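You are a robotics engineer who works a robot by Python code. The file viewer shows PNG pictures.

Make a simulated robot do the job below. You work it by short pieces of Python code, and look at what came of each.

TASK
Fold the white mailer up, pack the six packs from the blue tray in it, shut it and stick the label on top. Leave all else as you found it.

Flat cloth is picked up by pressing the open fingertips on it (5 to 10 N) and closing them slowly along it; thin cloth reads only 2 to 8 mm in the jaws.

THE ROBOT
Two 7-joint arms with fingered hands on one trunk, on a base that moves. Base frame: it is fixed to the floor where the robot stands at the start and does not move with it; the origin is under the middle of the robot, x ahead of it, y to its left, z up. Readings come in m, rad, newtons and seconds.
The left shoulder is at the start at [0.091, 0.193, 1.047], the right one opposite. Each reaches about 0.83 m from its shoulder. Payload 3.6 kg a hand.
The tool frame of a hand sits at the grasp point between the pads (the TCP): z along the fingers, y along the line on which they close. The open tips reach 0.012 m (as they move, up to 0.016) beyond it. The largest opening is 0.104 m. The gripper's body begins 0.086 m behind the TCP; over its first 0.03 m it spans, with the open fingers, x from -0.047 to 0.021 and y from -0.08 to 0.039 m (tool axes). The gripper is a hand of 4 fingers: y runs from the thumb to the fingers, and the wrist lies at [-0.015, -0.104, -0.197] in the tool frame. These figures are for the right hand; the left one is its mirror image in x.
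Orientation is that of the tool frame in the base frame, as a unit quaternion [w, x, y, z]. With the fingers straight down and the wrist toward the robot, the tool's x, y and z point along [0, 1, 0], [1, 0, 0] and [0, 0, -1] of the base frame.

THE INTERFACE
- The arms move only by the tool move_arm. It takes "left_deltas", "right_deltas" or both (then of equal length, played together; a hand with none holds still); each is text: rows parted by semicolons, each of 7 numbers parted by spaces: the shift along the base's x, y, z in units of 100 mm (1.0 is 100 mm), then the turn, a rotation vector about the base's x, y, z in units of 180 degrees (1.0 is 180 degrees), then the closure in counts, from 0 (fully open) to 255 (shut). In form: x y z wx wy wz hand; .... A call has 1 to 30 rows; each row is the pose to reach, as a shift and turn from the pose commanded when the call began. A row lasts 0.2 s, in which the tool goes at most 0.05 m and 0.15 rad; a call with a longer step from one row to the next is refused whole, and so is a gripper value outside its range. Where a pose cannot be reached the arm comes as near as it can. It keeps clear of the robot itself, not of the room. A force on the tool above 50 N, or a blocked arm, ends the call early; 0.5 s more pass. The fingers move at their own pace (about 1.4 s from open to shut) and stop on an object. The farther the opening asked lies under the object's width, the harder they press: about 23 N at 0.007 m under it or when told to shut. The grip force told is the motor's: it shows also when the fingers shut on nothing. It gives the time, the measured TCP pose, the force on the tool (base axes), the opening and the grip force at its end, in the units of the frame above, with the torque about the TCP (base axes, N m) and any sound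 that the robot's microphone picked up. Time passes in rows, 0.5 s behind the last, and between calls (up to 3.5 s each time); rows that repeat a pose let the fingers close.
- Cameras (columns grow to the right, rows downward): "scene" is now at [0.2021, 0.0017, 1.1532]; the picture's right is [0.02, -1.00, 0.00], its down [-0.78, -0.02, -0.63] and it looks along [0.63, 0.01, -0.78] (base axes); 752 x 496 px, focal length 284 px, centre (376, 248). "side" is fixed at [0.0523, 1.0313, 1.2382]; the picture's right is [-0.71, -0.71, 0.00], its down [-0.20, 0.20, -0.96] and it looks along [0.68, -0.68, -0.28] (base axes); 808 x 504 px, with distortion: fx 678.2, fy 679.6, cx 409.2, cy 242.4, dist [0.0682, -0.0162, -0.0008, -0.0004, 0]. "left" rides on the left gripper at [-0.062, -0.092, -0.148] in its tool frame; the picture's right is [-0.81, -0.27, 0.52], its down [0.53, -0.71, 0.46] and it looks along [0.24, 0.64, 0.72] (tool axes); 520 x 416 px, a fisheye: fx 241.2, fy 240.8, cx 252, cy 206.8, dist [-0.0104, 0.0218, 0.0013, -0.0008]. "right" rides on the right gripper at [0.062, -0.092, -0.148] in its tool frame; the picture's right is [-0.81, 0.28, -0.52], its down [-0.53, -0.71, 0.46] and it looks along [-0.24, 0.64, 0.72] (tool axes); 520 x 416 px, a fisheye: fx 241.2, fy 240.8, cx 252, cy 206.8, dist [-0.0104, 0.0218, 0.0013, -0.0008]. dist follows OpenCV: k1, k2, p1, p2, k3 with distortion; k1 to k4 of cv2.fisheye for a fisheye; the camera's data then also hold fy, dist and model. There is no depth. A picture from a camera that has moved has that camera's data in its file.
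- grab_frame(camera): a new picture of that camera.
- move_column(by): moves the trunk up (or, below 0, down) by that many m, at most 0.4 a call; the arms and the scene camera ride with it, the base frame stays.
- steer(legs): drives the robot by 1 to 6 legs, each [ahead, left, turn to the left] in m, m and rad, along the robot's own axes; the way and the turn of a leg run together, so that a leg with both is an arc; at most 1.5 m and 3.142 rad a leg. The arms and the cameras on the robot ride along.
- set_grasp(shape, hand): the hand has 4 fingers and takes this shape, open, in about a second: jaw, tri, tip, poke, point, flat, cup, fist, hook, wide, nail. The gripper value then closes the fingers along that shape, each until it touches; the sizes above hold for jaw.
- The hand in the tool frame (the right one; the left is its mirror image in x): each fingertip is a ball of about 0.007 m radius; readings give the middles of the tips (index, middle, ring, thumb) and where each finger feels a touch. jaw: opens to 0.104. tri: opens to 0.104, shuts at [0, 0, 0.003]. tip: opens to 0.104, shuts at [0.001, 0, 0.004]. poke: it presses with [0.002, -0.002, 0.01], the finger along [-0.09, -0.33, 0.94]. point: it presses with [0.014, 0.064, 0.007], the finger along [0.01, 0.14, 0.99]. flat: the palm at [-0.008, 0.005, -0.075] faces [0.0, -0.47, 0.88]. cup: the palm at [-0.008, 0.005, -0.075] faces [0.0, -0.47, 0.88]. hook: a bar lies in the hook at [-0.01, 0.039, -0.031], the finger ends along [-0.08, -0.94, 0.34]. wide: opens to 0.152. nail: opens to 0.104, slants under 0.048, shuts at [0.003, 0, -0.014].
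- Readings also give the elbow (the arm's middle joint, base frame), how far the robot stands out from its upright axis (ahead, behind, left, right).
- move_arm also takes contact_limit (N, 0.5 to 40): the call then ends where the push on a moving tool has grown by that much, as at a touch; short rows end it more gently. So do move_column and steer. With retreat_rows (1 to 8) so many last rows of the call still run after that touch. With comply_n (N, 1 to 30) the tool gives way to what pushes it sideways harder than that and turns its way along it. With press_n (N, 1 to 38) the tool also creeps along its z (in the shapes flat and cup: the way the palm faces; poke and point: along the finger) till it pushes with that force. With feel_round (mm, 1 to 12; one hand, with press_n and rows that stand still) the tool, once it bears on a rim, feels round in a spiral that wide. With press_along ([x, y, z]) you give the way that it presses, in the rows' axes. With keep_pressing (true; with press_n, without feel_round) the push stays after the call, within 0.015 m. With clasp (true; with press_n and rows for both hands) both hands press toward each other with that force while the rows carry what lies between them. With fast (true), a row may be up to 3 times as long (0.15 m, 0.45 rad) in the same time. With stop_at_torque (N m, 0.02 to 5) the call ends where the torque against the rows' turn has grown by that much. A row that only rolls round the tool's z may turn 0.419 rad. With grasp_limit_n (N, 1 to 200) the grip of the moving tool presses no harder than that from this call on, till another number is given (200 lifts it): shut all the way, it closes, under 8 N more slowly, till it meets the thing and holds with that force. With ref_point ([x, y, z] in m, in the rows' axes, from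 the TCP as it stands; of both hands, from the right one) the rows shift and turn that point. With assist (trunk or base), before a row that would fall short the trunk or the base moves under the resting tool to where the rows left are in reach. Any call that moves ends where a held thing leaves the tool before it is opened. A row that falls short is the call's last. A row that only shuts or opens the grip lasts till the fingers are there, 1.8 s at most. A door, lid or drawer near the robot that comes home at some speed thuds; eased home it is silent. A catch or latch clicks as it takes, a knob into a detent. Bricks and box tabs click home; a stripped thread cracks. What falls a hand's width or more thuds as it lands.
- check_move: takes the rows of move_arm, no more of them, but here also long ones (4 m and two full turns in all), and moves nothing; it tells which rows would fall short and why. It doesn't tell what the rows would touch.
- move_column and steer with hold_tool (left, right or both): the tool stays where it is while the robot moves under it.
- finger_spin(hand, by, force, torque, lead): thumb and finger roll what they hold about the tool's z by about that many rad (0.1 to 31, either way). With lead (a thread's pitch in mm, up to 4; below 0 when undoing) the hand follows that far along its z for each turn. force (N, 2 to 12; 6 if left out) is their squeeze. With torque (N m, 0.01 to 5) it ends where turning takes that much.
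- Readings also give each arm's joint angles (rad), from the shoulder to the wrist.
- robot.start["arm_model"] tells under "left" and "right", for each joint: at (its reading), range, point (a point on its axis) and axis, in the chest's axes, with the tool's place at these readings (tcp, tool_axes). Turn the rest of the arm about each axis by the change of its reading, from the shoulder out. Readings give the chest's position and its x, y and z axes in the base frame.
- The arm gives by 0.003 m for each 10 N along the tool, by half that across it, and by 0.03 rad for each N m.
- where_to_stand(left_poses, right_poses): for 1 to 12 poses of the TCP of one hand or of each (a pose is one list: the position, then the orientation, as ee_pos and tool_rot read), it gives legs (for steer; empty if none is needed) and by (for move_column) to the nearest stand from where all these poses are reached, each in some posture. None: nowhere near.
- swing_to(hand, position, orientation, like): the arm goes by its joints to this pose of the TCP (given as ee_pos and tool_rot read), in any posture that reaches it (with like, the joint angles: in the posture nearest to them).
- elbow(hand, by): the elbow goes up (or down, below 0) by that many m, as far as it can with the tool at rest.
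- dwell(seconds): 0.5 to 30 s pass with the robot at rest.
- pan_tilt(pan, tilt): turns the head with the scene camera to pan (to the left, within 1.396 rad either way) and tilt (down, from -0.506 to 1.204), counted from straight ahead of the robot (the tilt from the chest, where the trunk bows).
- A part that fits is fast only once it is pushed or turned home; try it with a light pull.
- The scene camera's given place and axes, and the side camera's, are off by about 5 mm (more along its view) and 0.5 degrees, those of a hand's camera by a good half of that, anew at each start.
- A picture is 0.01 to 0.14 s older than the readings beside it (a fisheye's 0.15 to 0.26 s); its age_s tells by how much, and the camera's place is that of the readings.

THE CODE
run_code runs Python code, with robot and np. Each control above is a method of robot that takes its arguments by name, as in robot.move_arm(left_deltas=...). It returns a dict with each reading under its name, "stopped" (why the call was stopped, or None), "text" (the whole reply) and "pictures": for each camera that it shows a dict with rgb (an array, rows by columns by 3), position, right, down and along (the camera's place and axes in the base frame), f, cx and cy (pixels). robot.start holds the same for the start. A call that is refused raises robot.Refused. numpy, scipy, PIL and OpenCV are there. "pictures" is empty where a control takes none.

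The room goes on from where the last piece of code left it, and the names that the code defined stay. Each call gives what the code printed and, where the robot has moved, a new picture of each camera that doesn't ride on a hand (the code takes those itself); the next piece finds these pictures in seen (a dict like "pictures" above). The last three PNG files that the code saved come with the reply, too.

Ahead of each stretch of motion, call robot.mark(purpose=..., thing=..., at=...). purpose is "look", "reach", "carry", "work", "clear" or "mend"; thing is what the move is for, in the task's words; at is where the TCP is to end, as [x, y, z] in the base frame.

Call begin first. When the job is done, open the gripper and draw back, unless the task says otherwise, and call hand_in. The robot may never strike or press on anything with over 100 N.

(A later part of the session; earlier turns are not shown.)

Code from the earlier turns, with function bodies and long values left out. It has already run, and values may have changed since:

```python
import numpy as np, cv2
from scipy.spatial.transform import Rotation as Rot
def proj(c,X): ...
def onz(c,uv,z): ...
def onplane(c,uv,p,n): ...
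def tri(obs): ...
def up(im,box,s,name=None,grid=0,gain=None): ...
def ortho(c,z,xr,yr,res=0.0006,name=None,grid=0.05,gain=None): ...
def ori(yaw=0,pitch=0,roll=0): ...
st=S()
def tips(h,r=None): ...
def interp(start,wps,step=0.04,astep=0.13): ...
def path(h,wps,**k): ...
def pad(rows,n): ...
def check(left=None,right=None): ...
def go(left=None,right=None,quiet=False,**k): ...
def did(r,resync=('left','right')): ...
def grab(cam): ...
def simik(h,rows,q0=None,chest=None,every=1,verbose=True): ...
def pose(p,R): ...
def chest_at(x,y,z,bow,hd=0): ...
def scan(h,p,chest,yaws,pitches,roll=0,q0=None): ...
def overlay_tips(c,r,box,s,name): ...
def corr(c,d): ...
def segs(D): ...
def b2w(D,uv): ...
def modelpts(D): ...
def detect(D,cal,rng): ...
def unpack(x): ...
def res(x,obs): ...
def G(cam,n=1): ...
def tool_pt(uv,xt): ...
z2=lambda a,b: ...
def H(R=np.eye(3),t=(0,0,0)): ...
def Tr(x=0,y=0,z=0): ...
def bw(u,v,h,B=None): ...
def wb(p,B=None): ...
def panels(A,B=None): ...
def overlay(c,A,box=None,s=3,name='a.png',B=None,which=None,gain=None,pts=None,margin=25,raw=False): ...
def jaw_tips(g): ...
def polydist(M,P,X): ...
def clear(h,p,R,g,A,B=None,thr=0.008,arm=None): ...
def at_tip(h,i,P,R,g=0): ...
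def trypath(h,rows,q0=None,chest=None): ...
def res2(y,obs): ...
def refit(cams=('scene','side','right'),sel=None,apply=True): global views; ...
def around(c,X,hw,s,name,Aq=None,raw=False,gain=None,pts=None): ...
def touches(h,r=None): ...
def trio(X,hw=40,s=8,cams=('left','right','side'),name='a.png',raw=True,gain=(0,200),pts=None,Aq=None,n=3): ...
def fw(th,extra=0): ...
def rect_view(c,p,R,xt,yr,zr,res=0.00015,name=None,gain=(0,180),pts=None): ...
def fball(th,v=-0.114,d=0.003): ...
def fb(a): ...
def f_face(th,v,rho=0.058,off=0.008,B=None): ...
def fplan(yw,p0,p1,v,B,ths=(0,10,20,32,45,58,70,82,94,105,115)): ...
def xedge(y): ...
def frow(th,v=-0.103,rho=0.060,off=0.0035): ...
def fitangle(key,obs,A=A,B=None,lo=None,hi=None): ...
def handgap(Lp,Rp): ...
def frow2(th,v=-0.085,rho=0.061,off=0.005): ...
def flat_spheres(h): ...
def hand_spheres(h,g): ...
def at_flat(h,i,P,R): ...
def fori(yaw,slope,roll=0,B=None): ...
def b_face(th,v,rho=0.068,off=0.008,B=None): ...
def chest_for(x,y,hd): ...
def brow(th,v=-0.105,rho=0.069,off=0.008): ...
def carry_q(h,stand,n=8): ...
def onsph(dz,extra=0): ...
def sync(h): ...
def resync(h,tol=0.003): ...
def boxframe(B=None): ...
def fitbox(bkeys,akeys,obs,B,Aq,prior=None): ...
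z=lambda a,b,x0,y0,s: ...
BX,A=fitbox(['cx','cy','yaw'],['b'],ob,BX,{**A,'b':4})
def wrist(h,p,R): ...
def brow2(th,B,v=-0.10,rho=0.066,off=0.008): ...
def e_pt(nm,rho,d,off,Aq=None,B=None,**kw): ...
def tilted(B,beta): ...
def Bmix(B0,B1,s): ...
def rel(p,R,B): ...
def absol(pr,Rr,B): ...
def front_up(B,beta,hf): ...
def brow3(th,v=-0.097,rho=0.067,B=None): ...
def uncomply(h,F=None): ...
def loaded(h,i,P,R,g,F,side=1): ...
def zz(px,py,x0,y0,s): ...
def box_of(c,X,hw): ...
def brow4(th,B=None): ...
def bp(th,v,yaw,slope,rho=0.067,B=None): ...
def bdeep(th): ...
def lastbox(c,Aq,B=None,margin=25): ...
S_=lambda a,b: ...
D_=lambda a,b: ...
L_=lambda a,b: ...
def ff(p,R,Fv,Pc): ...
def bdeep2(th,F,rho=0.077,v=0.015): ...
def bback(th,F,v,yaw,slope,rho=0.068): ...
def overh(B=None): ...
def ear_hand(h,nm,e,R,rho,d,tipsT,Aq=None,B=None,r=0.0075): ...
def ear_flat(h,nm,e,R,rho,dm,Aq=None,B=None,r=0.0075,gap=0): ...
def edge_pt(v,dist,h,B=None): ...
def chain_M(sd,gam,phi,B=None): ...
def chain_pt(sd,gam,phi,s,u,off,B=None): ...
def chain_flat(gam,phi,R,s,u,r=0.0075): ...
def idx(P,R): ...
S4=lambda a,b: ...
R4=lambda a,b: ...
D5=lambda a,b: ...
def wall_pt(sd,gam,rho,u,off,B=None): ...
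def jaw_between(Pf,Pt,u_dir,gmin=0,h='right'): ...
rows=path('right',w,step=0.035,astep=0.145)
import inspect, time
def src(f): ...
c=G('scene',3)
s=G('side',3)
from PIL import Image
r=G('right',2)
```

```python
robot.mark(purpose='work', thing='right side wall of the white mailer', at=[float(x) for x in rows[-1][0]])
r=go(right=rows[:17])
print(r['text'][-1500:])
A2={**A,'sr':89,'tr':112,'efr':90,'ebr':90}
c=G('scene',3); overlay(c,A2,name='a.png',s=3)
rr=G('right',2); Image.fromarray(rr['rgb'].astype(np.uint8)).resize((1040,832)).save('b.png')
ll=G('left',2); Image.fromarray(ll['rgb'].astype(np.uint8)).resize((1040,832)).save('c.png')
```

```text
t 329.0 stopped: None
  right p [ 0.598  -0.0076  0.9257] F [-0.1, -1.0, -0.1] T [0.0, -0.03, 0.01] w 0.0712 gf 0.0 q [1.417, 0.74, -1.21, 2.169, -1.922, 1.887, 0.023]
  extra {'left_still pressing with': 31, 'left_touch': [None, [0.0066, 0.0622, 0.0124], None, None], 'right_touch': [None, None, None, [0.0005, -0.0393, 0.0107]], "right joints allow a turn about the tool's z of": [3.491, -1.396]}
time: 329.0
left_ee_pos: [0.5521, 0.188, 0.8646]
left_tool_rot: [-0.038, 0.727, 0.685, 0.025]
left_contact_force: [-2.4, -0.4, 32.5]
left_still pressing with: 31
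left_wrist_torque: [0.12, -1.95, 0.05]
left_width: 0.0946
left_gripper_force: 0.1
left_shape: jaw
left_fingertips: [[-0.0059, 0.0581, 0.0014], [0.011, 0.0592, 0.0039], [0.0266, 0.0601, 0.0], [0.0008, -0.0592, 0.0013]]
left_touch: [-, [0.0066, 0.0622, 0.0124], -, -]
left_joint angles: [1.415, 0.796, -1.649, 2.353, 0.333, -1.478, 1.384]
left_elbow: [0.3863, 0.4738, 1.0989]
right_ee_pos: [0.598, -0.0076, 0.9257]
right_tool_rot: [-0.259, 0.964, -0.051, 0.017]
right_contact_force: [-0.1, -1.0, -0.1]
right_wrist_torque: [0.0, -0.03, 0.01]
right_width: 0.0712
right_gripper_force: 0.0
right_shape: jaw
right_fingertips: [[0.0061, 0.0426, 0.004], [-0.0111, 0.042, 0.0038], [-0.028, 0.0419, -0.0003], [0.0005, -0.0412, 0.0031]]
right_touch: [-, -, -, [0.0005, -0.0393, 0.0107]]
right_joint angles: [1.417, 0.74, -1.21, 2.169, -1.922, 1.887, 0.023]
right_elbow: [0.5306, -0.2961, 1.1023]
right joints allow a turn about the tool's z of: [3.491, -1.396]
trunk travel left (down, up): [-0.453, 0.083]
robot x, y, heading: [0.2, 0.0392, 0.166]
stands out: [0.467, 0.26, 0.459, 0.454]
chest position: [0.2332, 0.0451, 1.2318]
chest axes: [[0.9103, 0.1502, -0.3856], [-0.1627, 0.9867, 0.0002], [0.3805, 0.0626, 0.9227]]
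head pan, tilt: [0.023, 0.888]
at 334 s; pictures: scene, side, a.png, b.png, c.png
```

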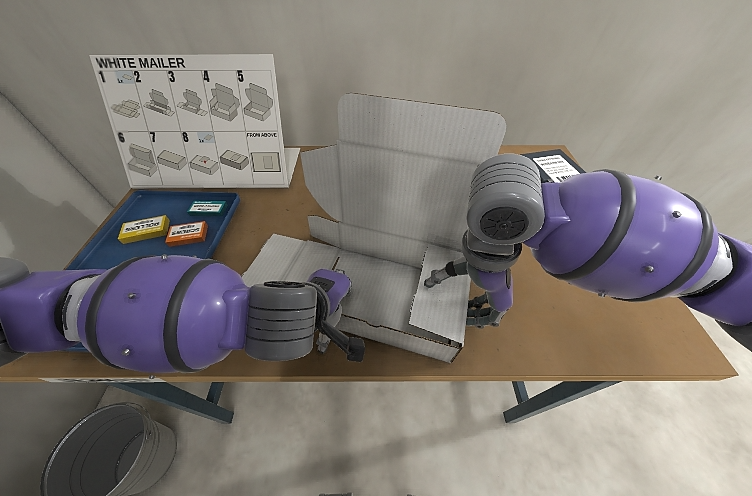

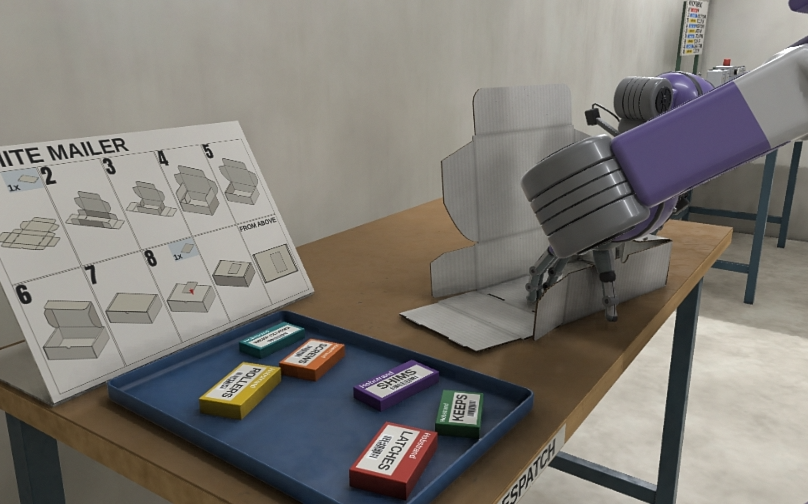

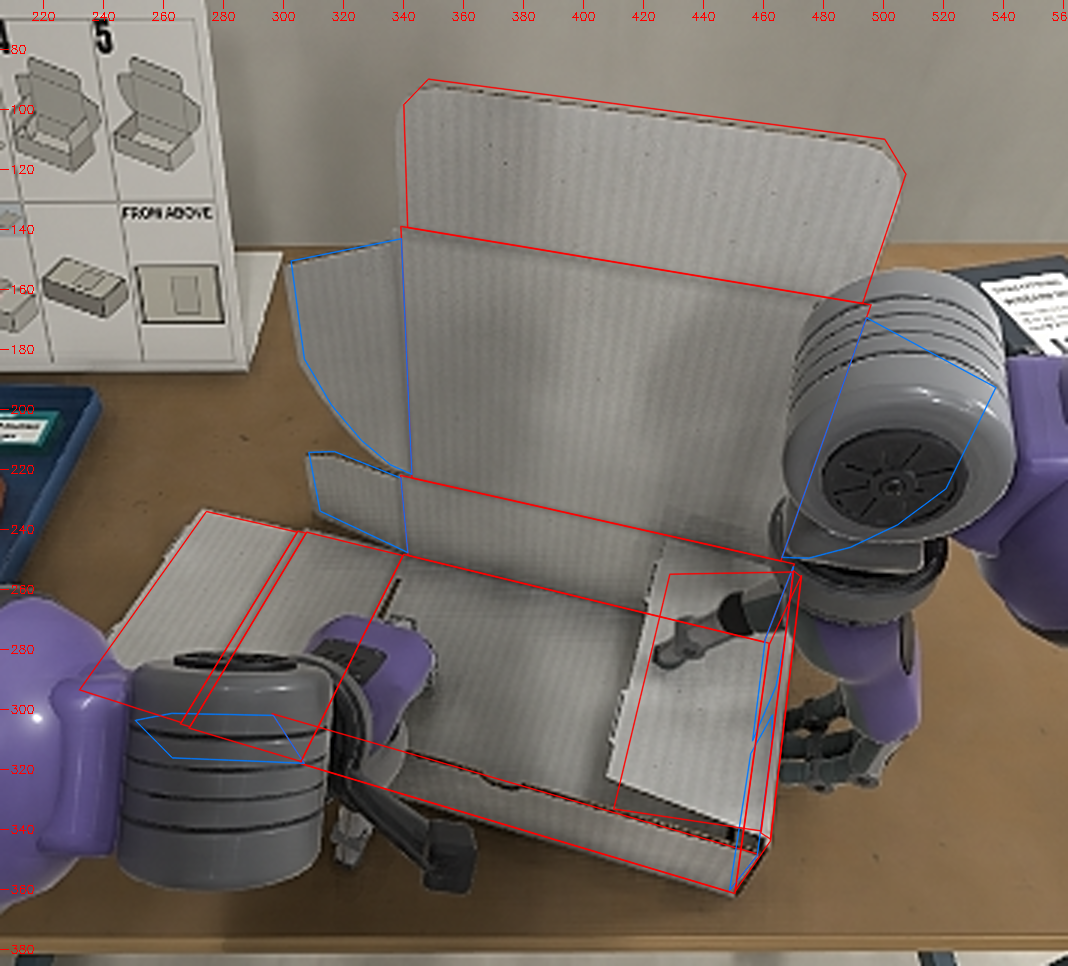

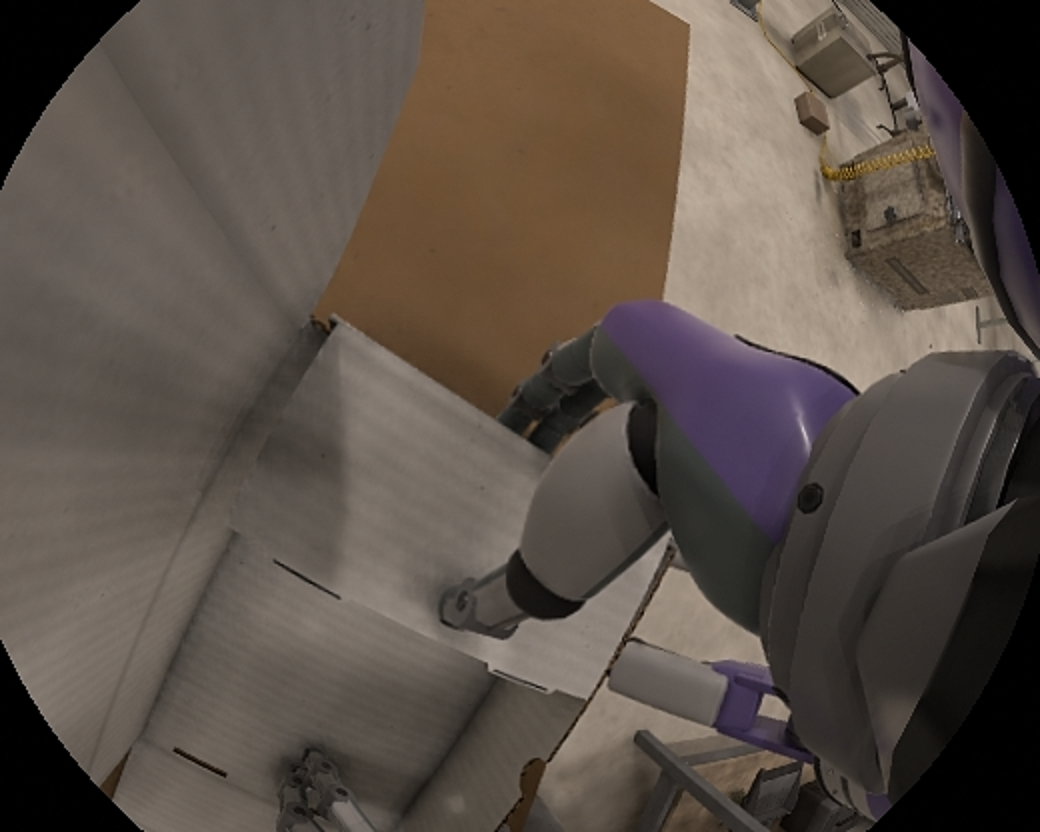

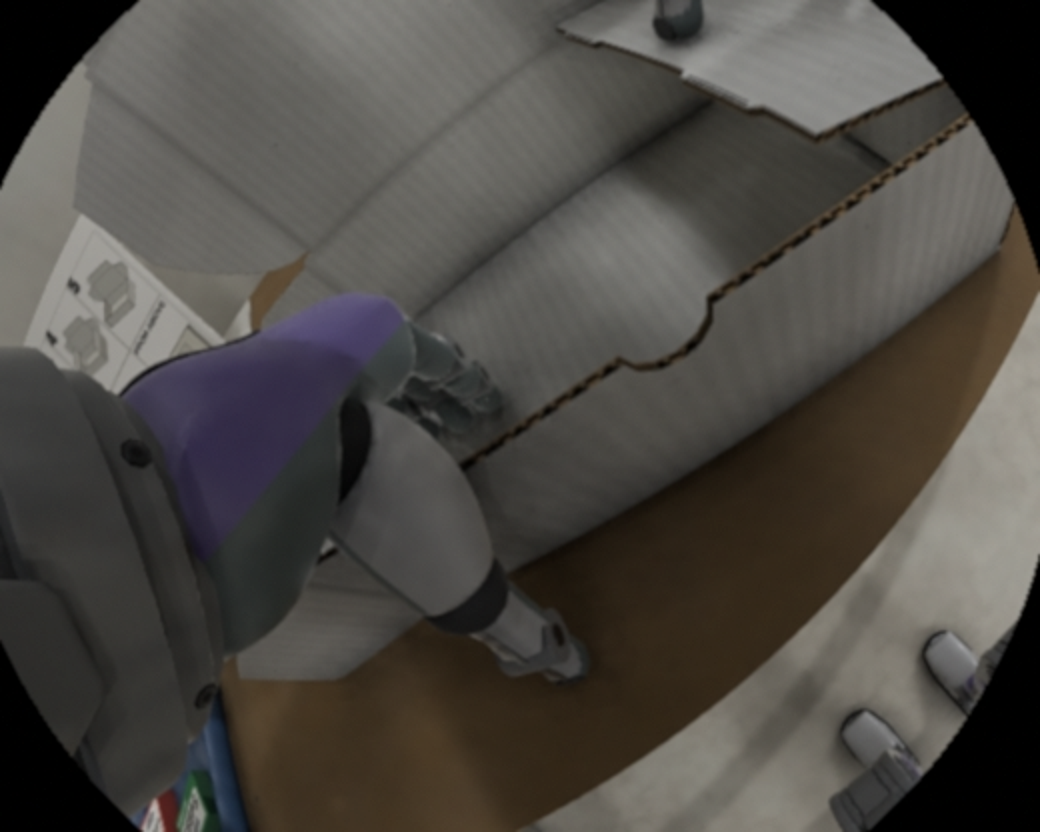

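```python
r=go(right=rows[17:])
print(r.get('sound'), [l for l in r['text'].split('\n') if 'ound' in l or 'click' in l])
c=G('scene',3); overlay(c,{**A,'sr':89,'tr':160,'efr':90,'ebr':90},name='a.png',s=3,raw=True)
rr=G('right',2); Image.fromarray(rr['rgb'].astype(np.uint8)).resize((1040,832)).save('b.png')
ll=G('left',2); Image.fromarray(ll['rgb'].astype(np.uint8)).resize((1040,832)).save('c.png')
print([wb(t).round(4) for t in tips('right')])
```

```text
t 337.9 stopped: None
  right p [ 0.5971 -0.0199  0.8824] F [-0.5, 1.3, 11.8] T [0.05, 0.01, 0.0] w 0.0283 gf 7.1 q [1.682, 0.506, -1.684, 1.916, -1.819, 1.951, 0.161]
  extra {'left_still pressing with': 31, 'left_touch': [None, [0.0073, 0.0616, 0.0115], None, None], 'right_touch': [[0.006, 0.0146, 0.004], [-0.0109, 0.0141, 0.0024], [-0.0284, 0.0139, 0.001], [0.0001, -0.0101, 0.0022]], "right joints allow a turn about the tool's z of": [3.316, -1.745]}
None []
[array([ 0.0011, -0.1383,  0.0257]), array([-0.0152, -0.141 ,  0.0248]), array([-0.0319, -0.1401,  0.0279]), array([-0.0049, -0.1058,  0.0309])]
at 343 s; pictures: scene, side, a.png, b.png, c.png
```

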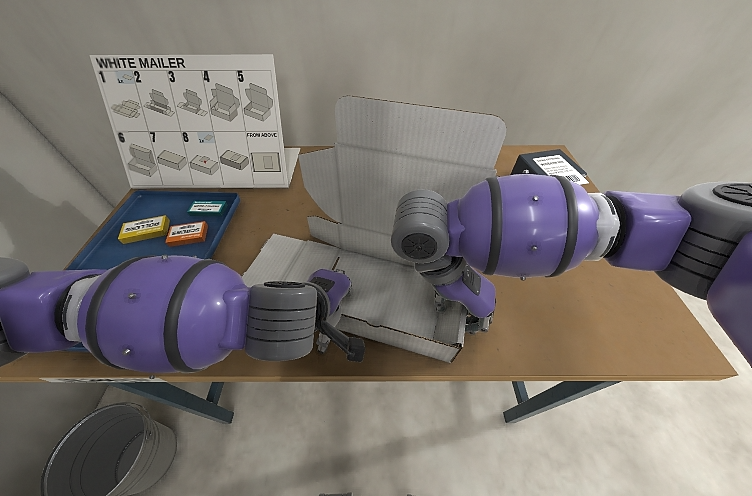

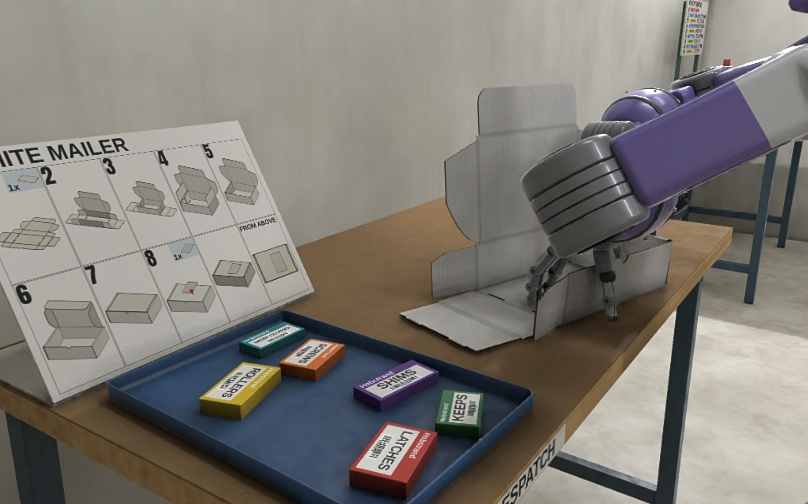

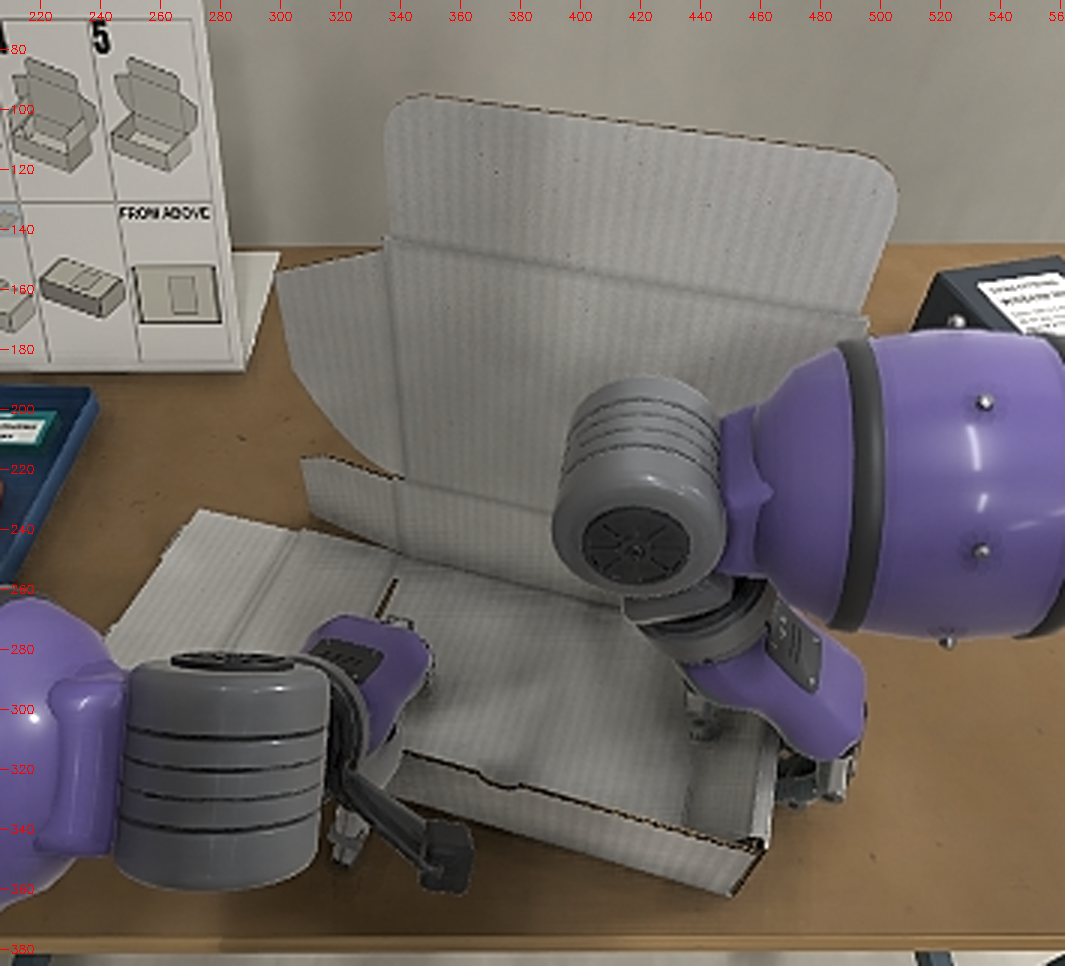

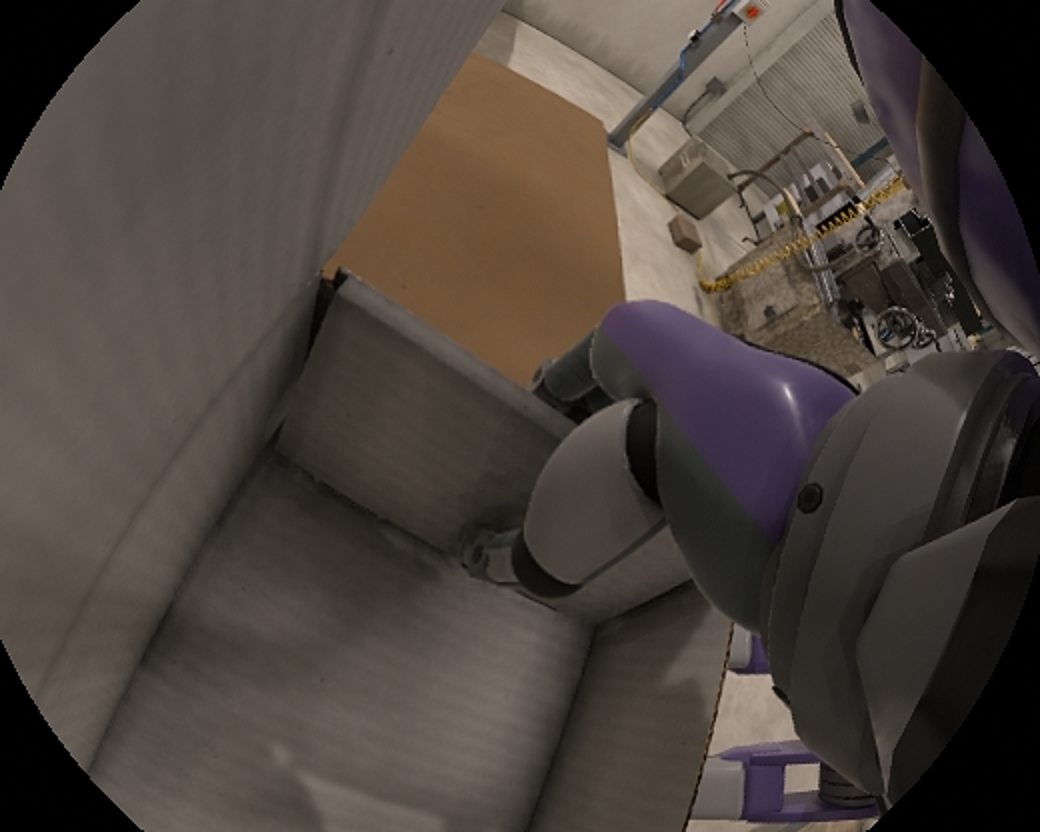

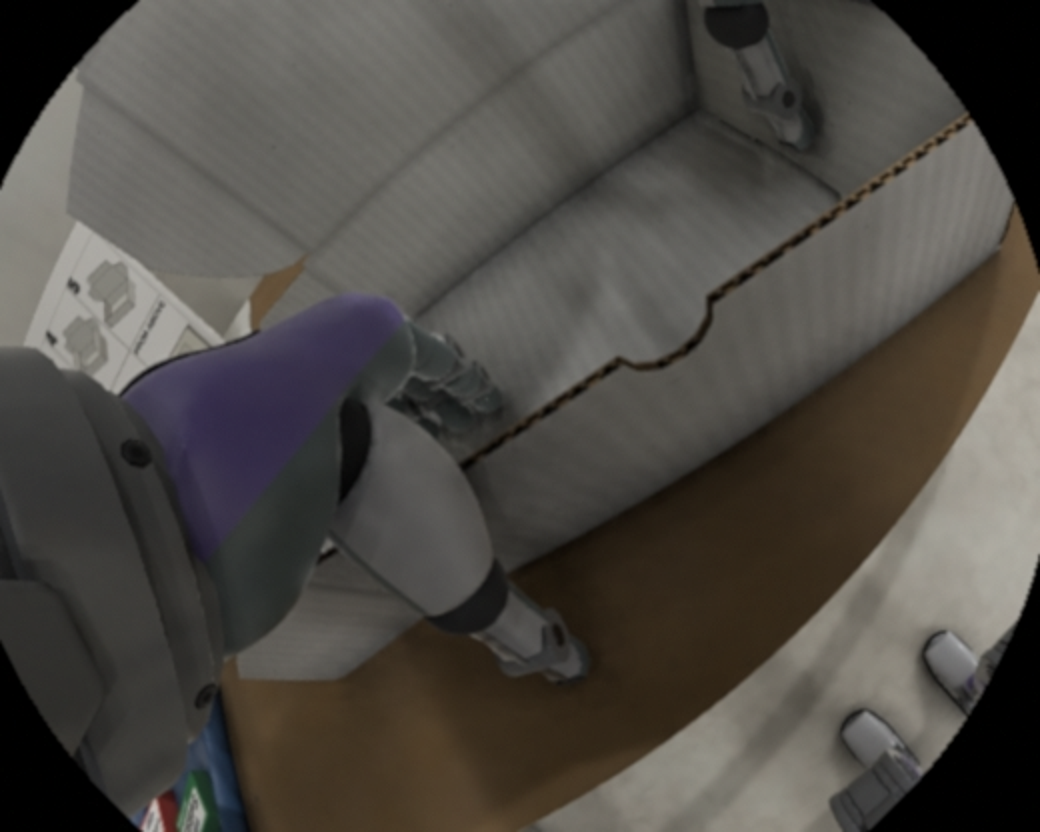

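```python
def snd(r):
    L=[l for l in r['text'].split('\n') if any(w in l.lower() for w in ('sound','click','thud','crack','microph'))]
    print('  SOUND:',L); return L
p0,R0=st.cmd['right']; print(wb(p0))
Rv=ori(BX['yaw']-90,0); print(Rv.round(3), R0.round(3))
from scipy.spatial.transform import Slerp
def slerp(Ra,Rb,t): return Slerp([0,1],Rot.from_matrix([Ra,Rb]))(t).as_matrix()
rows=[]
for t,(v,h,g) in zip([.2,.4,.6,.8,1,1,1],[(-.1235,.029,196),(-.125,.0305,207),(-.1265,.031,218),(-.128,.031,229),(-.1295,.031,240),(-.1297,.031,255),(-.1297,.031,255)]):
    rows.append((bw([-0.005,v,h]),slerp(R0,Rv,t),g))
r=go(right=rows); snd(r)
print([wb(t).round(4) for t in tips('right')])
rr=G('right',3); Image.fromarray(rr['rgb'].astype(np.uint8)).resize((1040,832)).save('b.png')
ll=G('left',3); Image.fromarray(ll['rgb'].astype(np.uint8)).resize((1040,832)).save('c.png')
```

```text
[-0.005  -0.1217  0.0253]
[[ 0.994 -0.108  0.   ]
 [-0.108 -0.994  0.   ]
 [ 0.     0.    -1.   ]] [[ 0.994 -0.107  0.012]
 [-0.108 -0.988  0.114]
 [-0.    -0.115 -0.993]]
Traceback (most recent call last):
  File "code136", line 10, in <module>
    rows.append((bw([-0.005,v,h]),slerp(R0,Rv,t),g))
                 ~~^^^^^^^^^^^^^^
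TypeError: bw() missing 2 required positional arguments: 'v' and 'h'
at 343 s; pictures: none, as the robot has not moved
```

```python
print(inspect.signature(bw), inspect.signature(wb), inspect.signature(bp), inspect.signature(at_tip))
rows=[]
for t,(v,h,g) in zip([.2,.4,.6,.8,1,1,1],[(-.1235,.029,196),(-.125,.0305,207),(-.1265,.031,218),(-.128,.031,229),(-.1295,.031,240),(-.1297,.031,255),(-.1297,.031,255)]):
    rows.append((bw(-0.005,v,h),slerp(R0,Rv,t),g))
print(rows[0][0],p0)
r=go(right=rows); snd(r)
print([wb(t).round(4) for t in tips('right')])
rr=G('right',3); Image.fromarray(rr['rgb'].astype(np.uint8)).resize((1040,832)).save('b.png')
ll=G('left',3); Image.fromarray(ll['rgb'].astype(np.uint8)).resize((1040,832)).save('c.png')
```

```text
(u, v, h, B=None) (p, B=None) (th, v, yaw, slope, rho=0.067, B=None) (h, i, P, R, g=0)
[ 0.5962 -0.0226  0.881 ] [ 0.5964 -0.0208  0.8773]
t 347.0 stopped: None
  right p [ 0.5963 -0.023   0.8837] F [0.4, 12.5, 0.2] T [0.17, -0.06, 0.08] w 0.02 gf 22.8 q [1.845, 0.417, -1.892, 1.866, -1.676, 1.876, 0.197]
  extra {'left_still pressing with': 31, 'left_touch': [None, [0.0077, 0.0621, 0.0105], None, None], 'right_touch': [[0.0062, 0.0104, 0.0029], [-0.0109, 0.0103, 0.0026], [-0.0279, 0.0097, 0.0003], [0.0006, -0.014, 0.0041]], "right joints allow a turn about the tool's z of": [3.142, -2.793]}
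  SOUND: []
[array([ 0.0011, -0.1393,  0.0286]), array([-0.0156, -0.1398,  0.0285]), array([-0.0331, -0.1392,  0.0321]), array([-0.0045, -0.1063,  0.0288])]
at 351 s; pictures: scene, side, b.png, c.png
```

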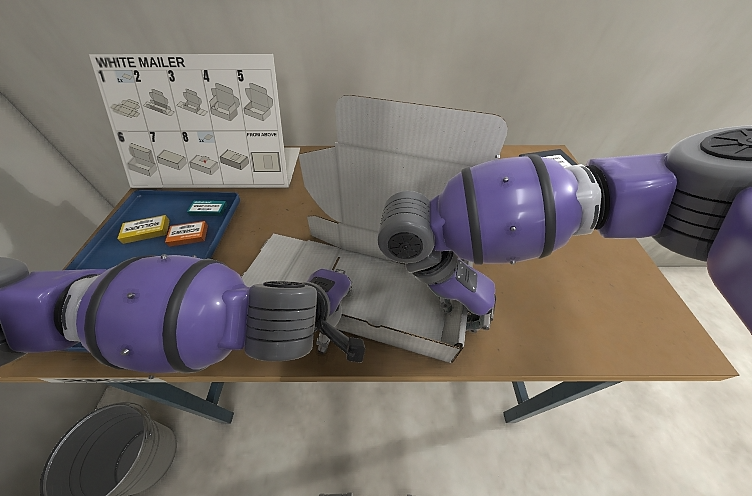

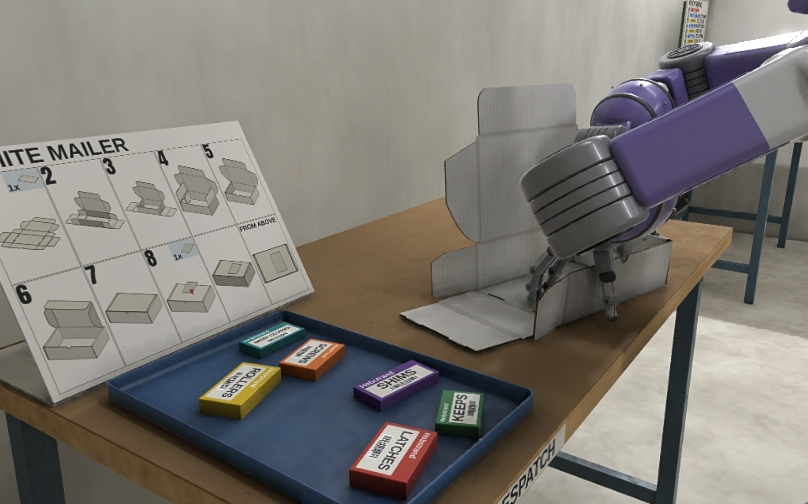

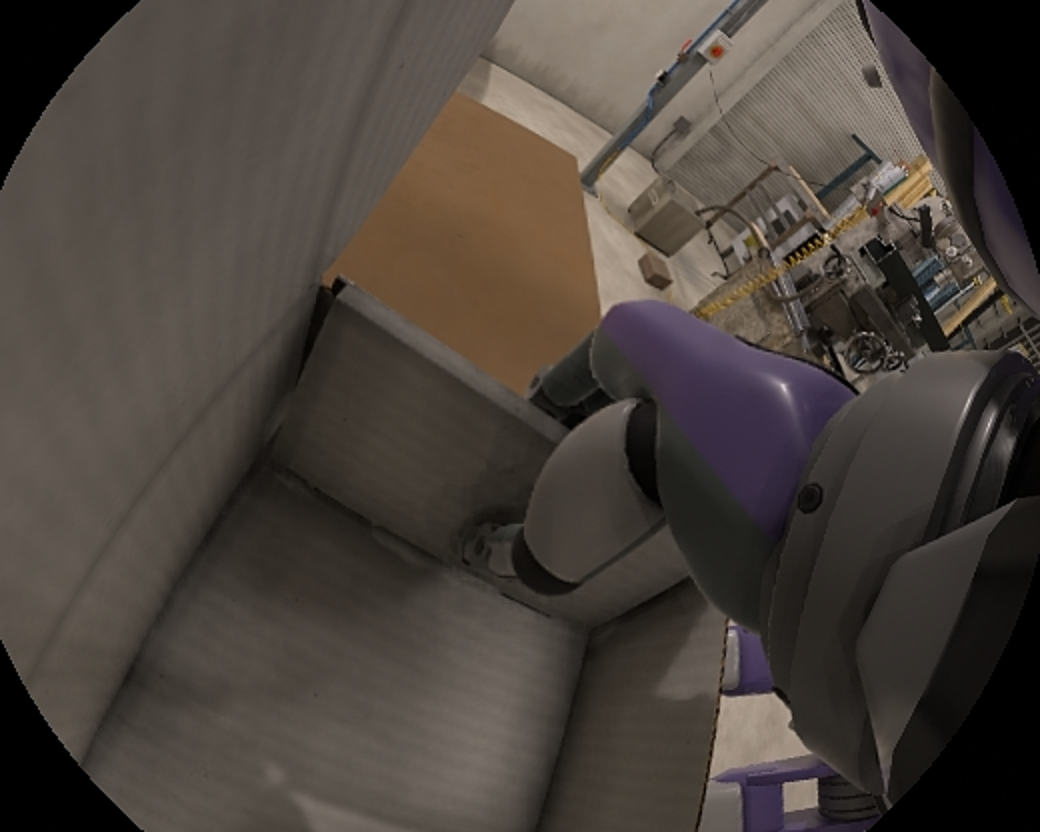

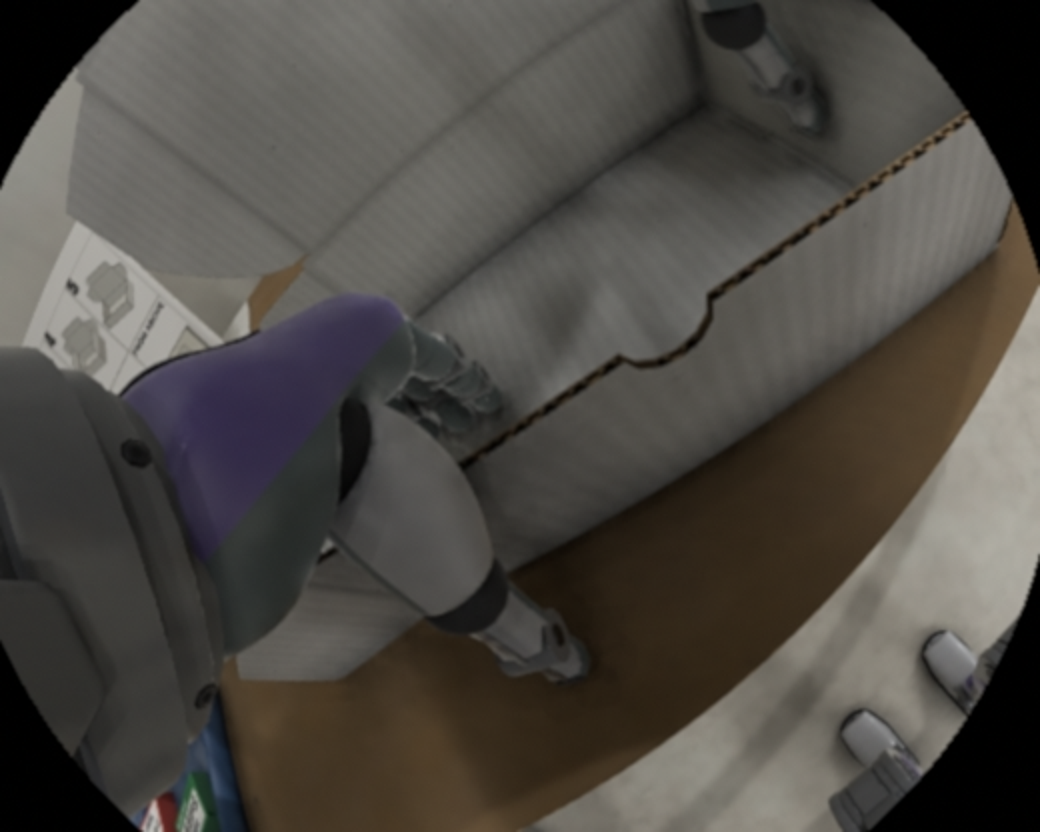

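```python
rr=G('right',6); ll=G('left',6); c=G('scene',5)
up(rr['rgb'],(110,120,320,340),5,'a.png',gain=(20,130))
up(ll['rgb'],(300,0,500,130),5,'b.png',gain=(20,140))
up(c['rgb'],(410,290,490,370),12,'c.png',gain=(20,200))
print(r['text'][-1400:])
```

```text
0.728, 0.684, 0.024]
left_contact_force: [-1.9, -1.6, 32.3]
left_still pressing with: 31
left_wrist_torque: [0.1, -1.96, -0.1]
left_width: 0.0947
left_gripper_force: 0.1
left_shape: jaw
left_fingertips: [[-0.0059, 0.0581, 0.0014], [0.011, 0.0592, 0.0039], [0.0266, 0.0601, 0.0], [0.0008, -0.0592, 0.0013]]
left_touch: [-, [0.0077, 0.0621, 0.0105], -, -]
left_joint angles: [1.417, 0.798, -1.648, 2.353, 0.337, -1.477, 1.382]
left_elbow: [0.3863, 0.4738, 1.0989]
right_ee_pos: [0.5963, -0.023, 0.8837]
right_tool_rot: [-0.005, 0.999, -0.051, 0.002]
right_contact_force: [0.4, 12.5, 0.2]
right_wrist_torque: [0.17, -0.06, 0.08]
right_width: 0.02
right_gripper_force: 22.8
right_shape: jaw
right_fingertips: [[0.0059, 0.0155, 0.003], [-0.0108, 0.0159, 0.003], [-0.0283, 0.0151, -0.0007], [0.0005, -0.0176, 0.0031]]
right_touch: [[0.0062, 0.0104, 0.0029], [-0.0109, 0.0103, 0.0026], [-0.0279, 0.0097, 0.0003], [0.0006, -0.014, 0.0041]]
right_joint angles: [1.845, 0.417, -1.892, 1.866, -1.676, 1.876, 0.197]
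right_elbow: [0.5918, -0.1941, 1.1809]
right joints allow a turn about the tool's z of: [3.142, -2.793]
trunk travel left (down, up): [-0.453, 0.083]
robot x, y, heading: [0.2, 0.0392, 0.166]
stands out: [0.489, 0.26, 0.46, 0.358]
chest position: [0.2338, 0.0456, 1.231]
chest axes: [[0.9098, 0.1499, -0.3871], [-0.1628, 0.9867, -0.0006], [0.3818, 0.0636, 0.9221]]
head pan, tilt: [0.023, 0.888]
at 362 s; pictures: a.png, b.png, c.png
```

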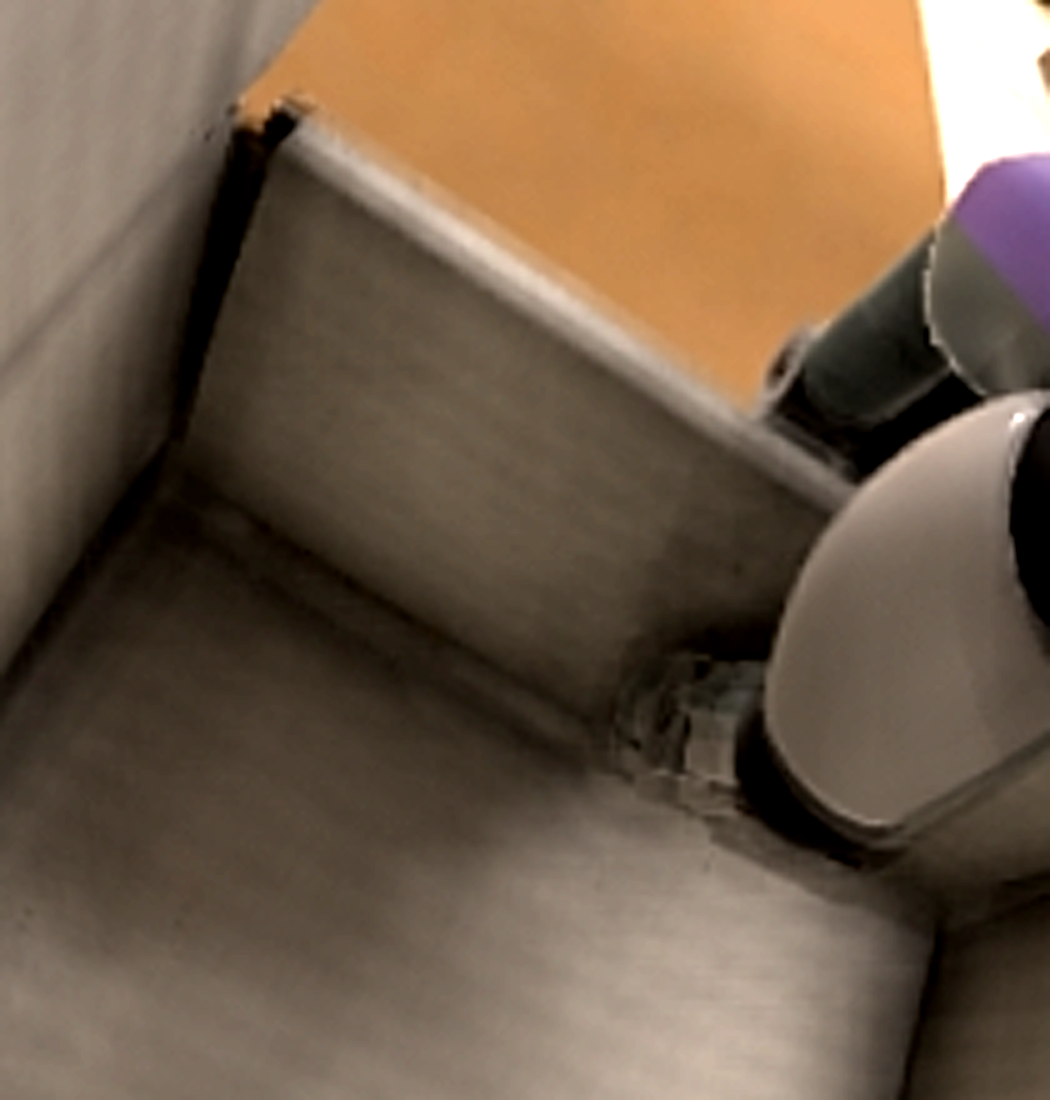

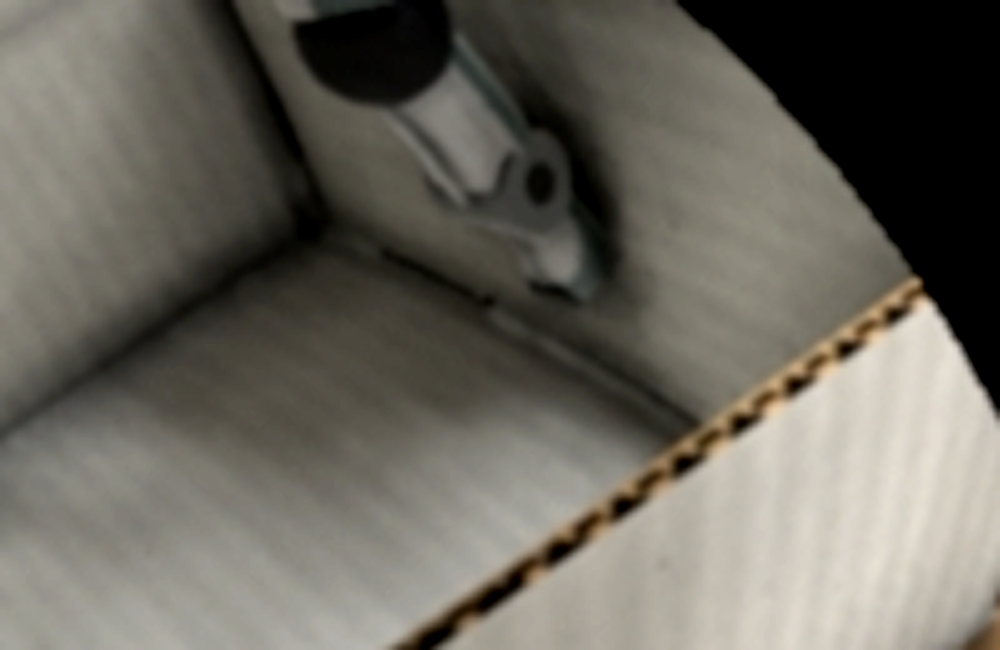

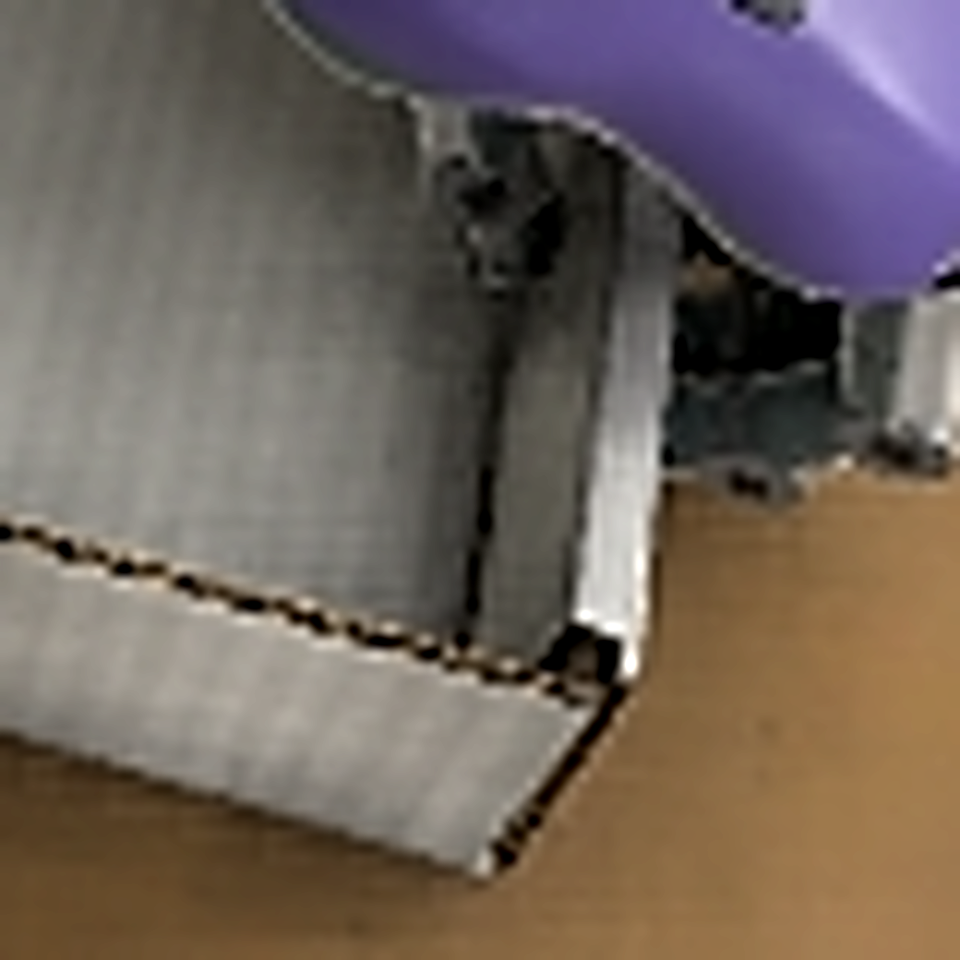

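```python
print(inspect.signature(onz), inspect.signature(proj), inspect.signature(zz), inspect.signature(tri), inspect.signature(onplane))
for nm,cam,pts_,o in [('right',rr,[(185,470),(600,730),(170,510),(560,770),(935,925),(160,460),(720,840),(880,890)],(110,120,5)),('left',ll,[(385,250),(490,300),(490,315),(690,440),(310,240),(340,235)],(300,0,5))]:
    for q in pts_:
        px=(o[0]+q[0]/o[2]-0.5,o[1]+q[1]/o[2]-0.5)
        try: P=onz(cam,px,0.8535)
        except Exception as e: P=onz(cam,px[0],px[1],0.8535)
        print(nm,q,wb(P).round(4))
```

```text
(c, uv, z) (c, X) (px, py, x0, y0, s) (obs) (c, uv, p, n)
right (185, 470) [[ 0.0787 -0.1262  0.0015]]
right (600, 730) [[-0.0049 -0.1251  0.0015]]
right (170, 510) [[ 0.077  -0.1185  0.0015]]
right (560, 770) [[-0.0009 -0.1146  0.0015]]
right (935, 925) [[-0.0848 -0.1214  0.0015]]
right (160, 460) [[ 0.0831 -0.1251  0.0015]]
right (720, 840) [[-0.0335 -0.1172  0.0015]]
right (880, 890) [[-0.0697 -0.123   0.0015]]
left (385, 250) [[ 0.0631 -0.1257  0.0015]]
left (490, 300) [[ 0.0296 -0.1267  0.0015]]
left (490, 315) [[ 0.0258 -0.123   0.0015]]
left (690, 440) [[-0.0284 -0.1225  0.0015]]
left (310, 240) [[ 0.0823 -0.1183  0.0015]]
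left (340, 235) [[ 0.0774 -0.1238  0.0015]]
at 362 s; pictures: none, as the robot has not moved
```

```python
for q in [(590,625),(640,660),(575,625),(620,160),(680,200)]:
    px=(410+q[0]/12-.5,290+q[1]/12-.5); print('scene top',q,wb(onz(c,px,0.852+0.080)).round(4))
for q in [(465,640),(505,350)]:
    px=(410+q[0]/12-.5,290+q[1]/12-.5); print('scene foot',q,wb(onz(c,px,0.8535)).round(4))
for q in [(300,115),(280,145),(860,490),(835,515)]:
    px=(110+q[0]/5-.5,120+q[1]/5-.5); print('right top',q,wb(onz(rr,px,0.852+0.080)).round(4))
T=[t for t in tips('right')]
A3={**A,'sr':90,'tr':180,'efr':90,'ebr':90,'b':88}
overlay(rr,A3,box=(110,120,320,340),s=5,name='a.png',gain=(20,130),pts=T)
overlay(ll,A3,box=(300,0,500,130),s=5,name='b.png',gain=(20,140),pts=T)
overlay(c,A3,box=(410,290,490,370),s=12,name='c.png',gain=(20,200),pts=T)
```

```text
scene top (590, 625) [[-0.0843 -0.1285  0.08  ]]
scene top (640, 660) [[-0.0868 -0.1348  0.08  ]]
scene top (575, 625) [[-0.0848 -0.1268  0.08  ]]
scene top (620, 160) [[-0.0198 -0.1249  0.08  ]]
scene top (680, 200) [[-0.0234 -0.1332  0.08  ]]
scene foot (465, 640) [[-0.0568 -0.125   0.0015]]
scene foot (505, 350) [[-0.0101 -0.1245  0.0015]]
right top (300, 115) [[ 0.0836 -0.1329  0.08  ]]
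right top (280, 145) [[ 0.0828 -0.1272  0.08  ]]
right top (860, 490) [[ 0.0009 -0.1329  0.08  ]]
right top (835, 515) [[ 0.0033 -0.127   0.08  ]]
at 362 s; pictures: a.png, b.png, c.png
```

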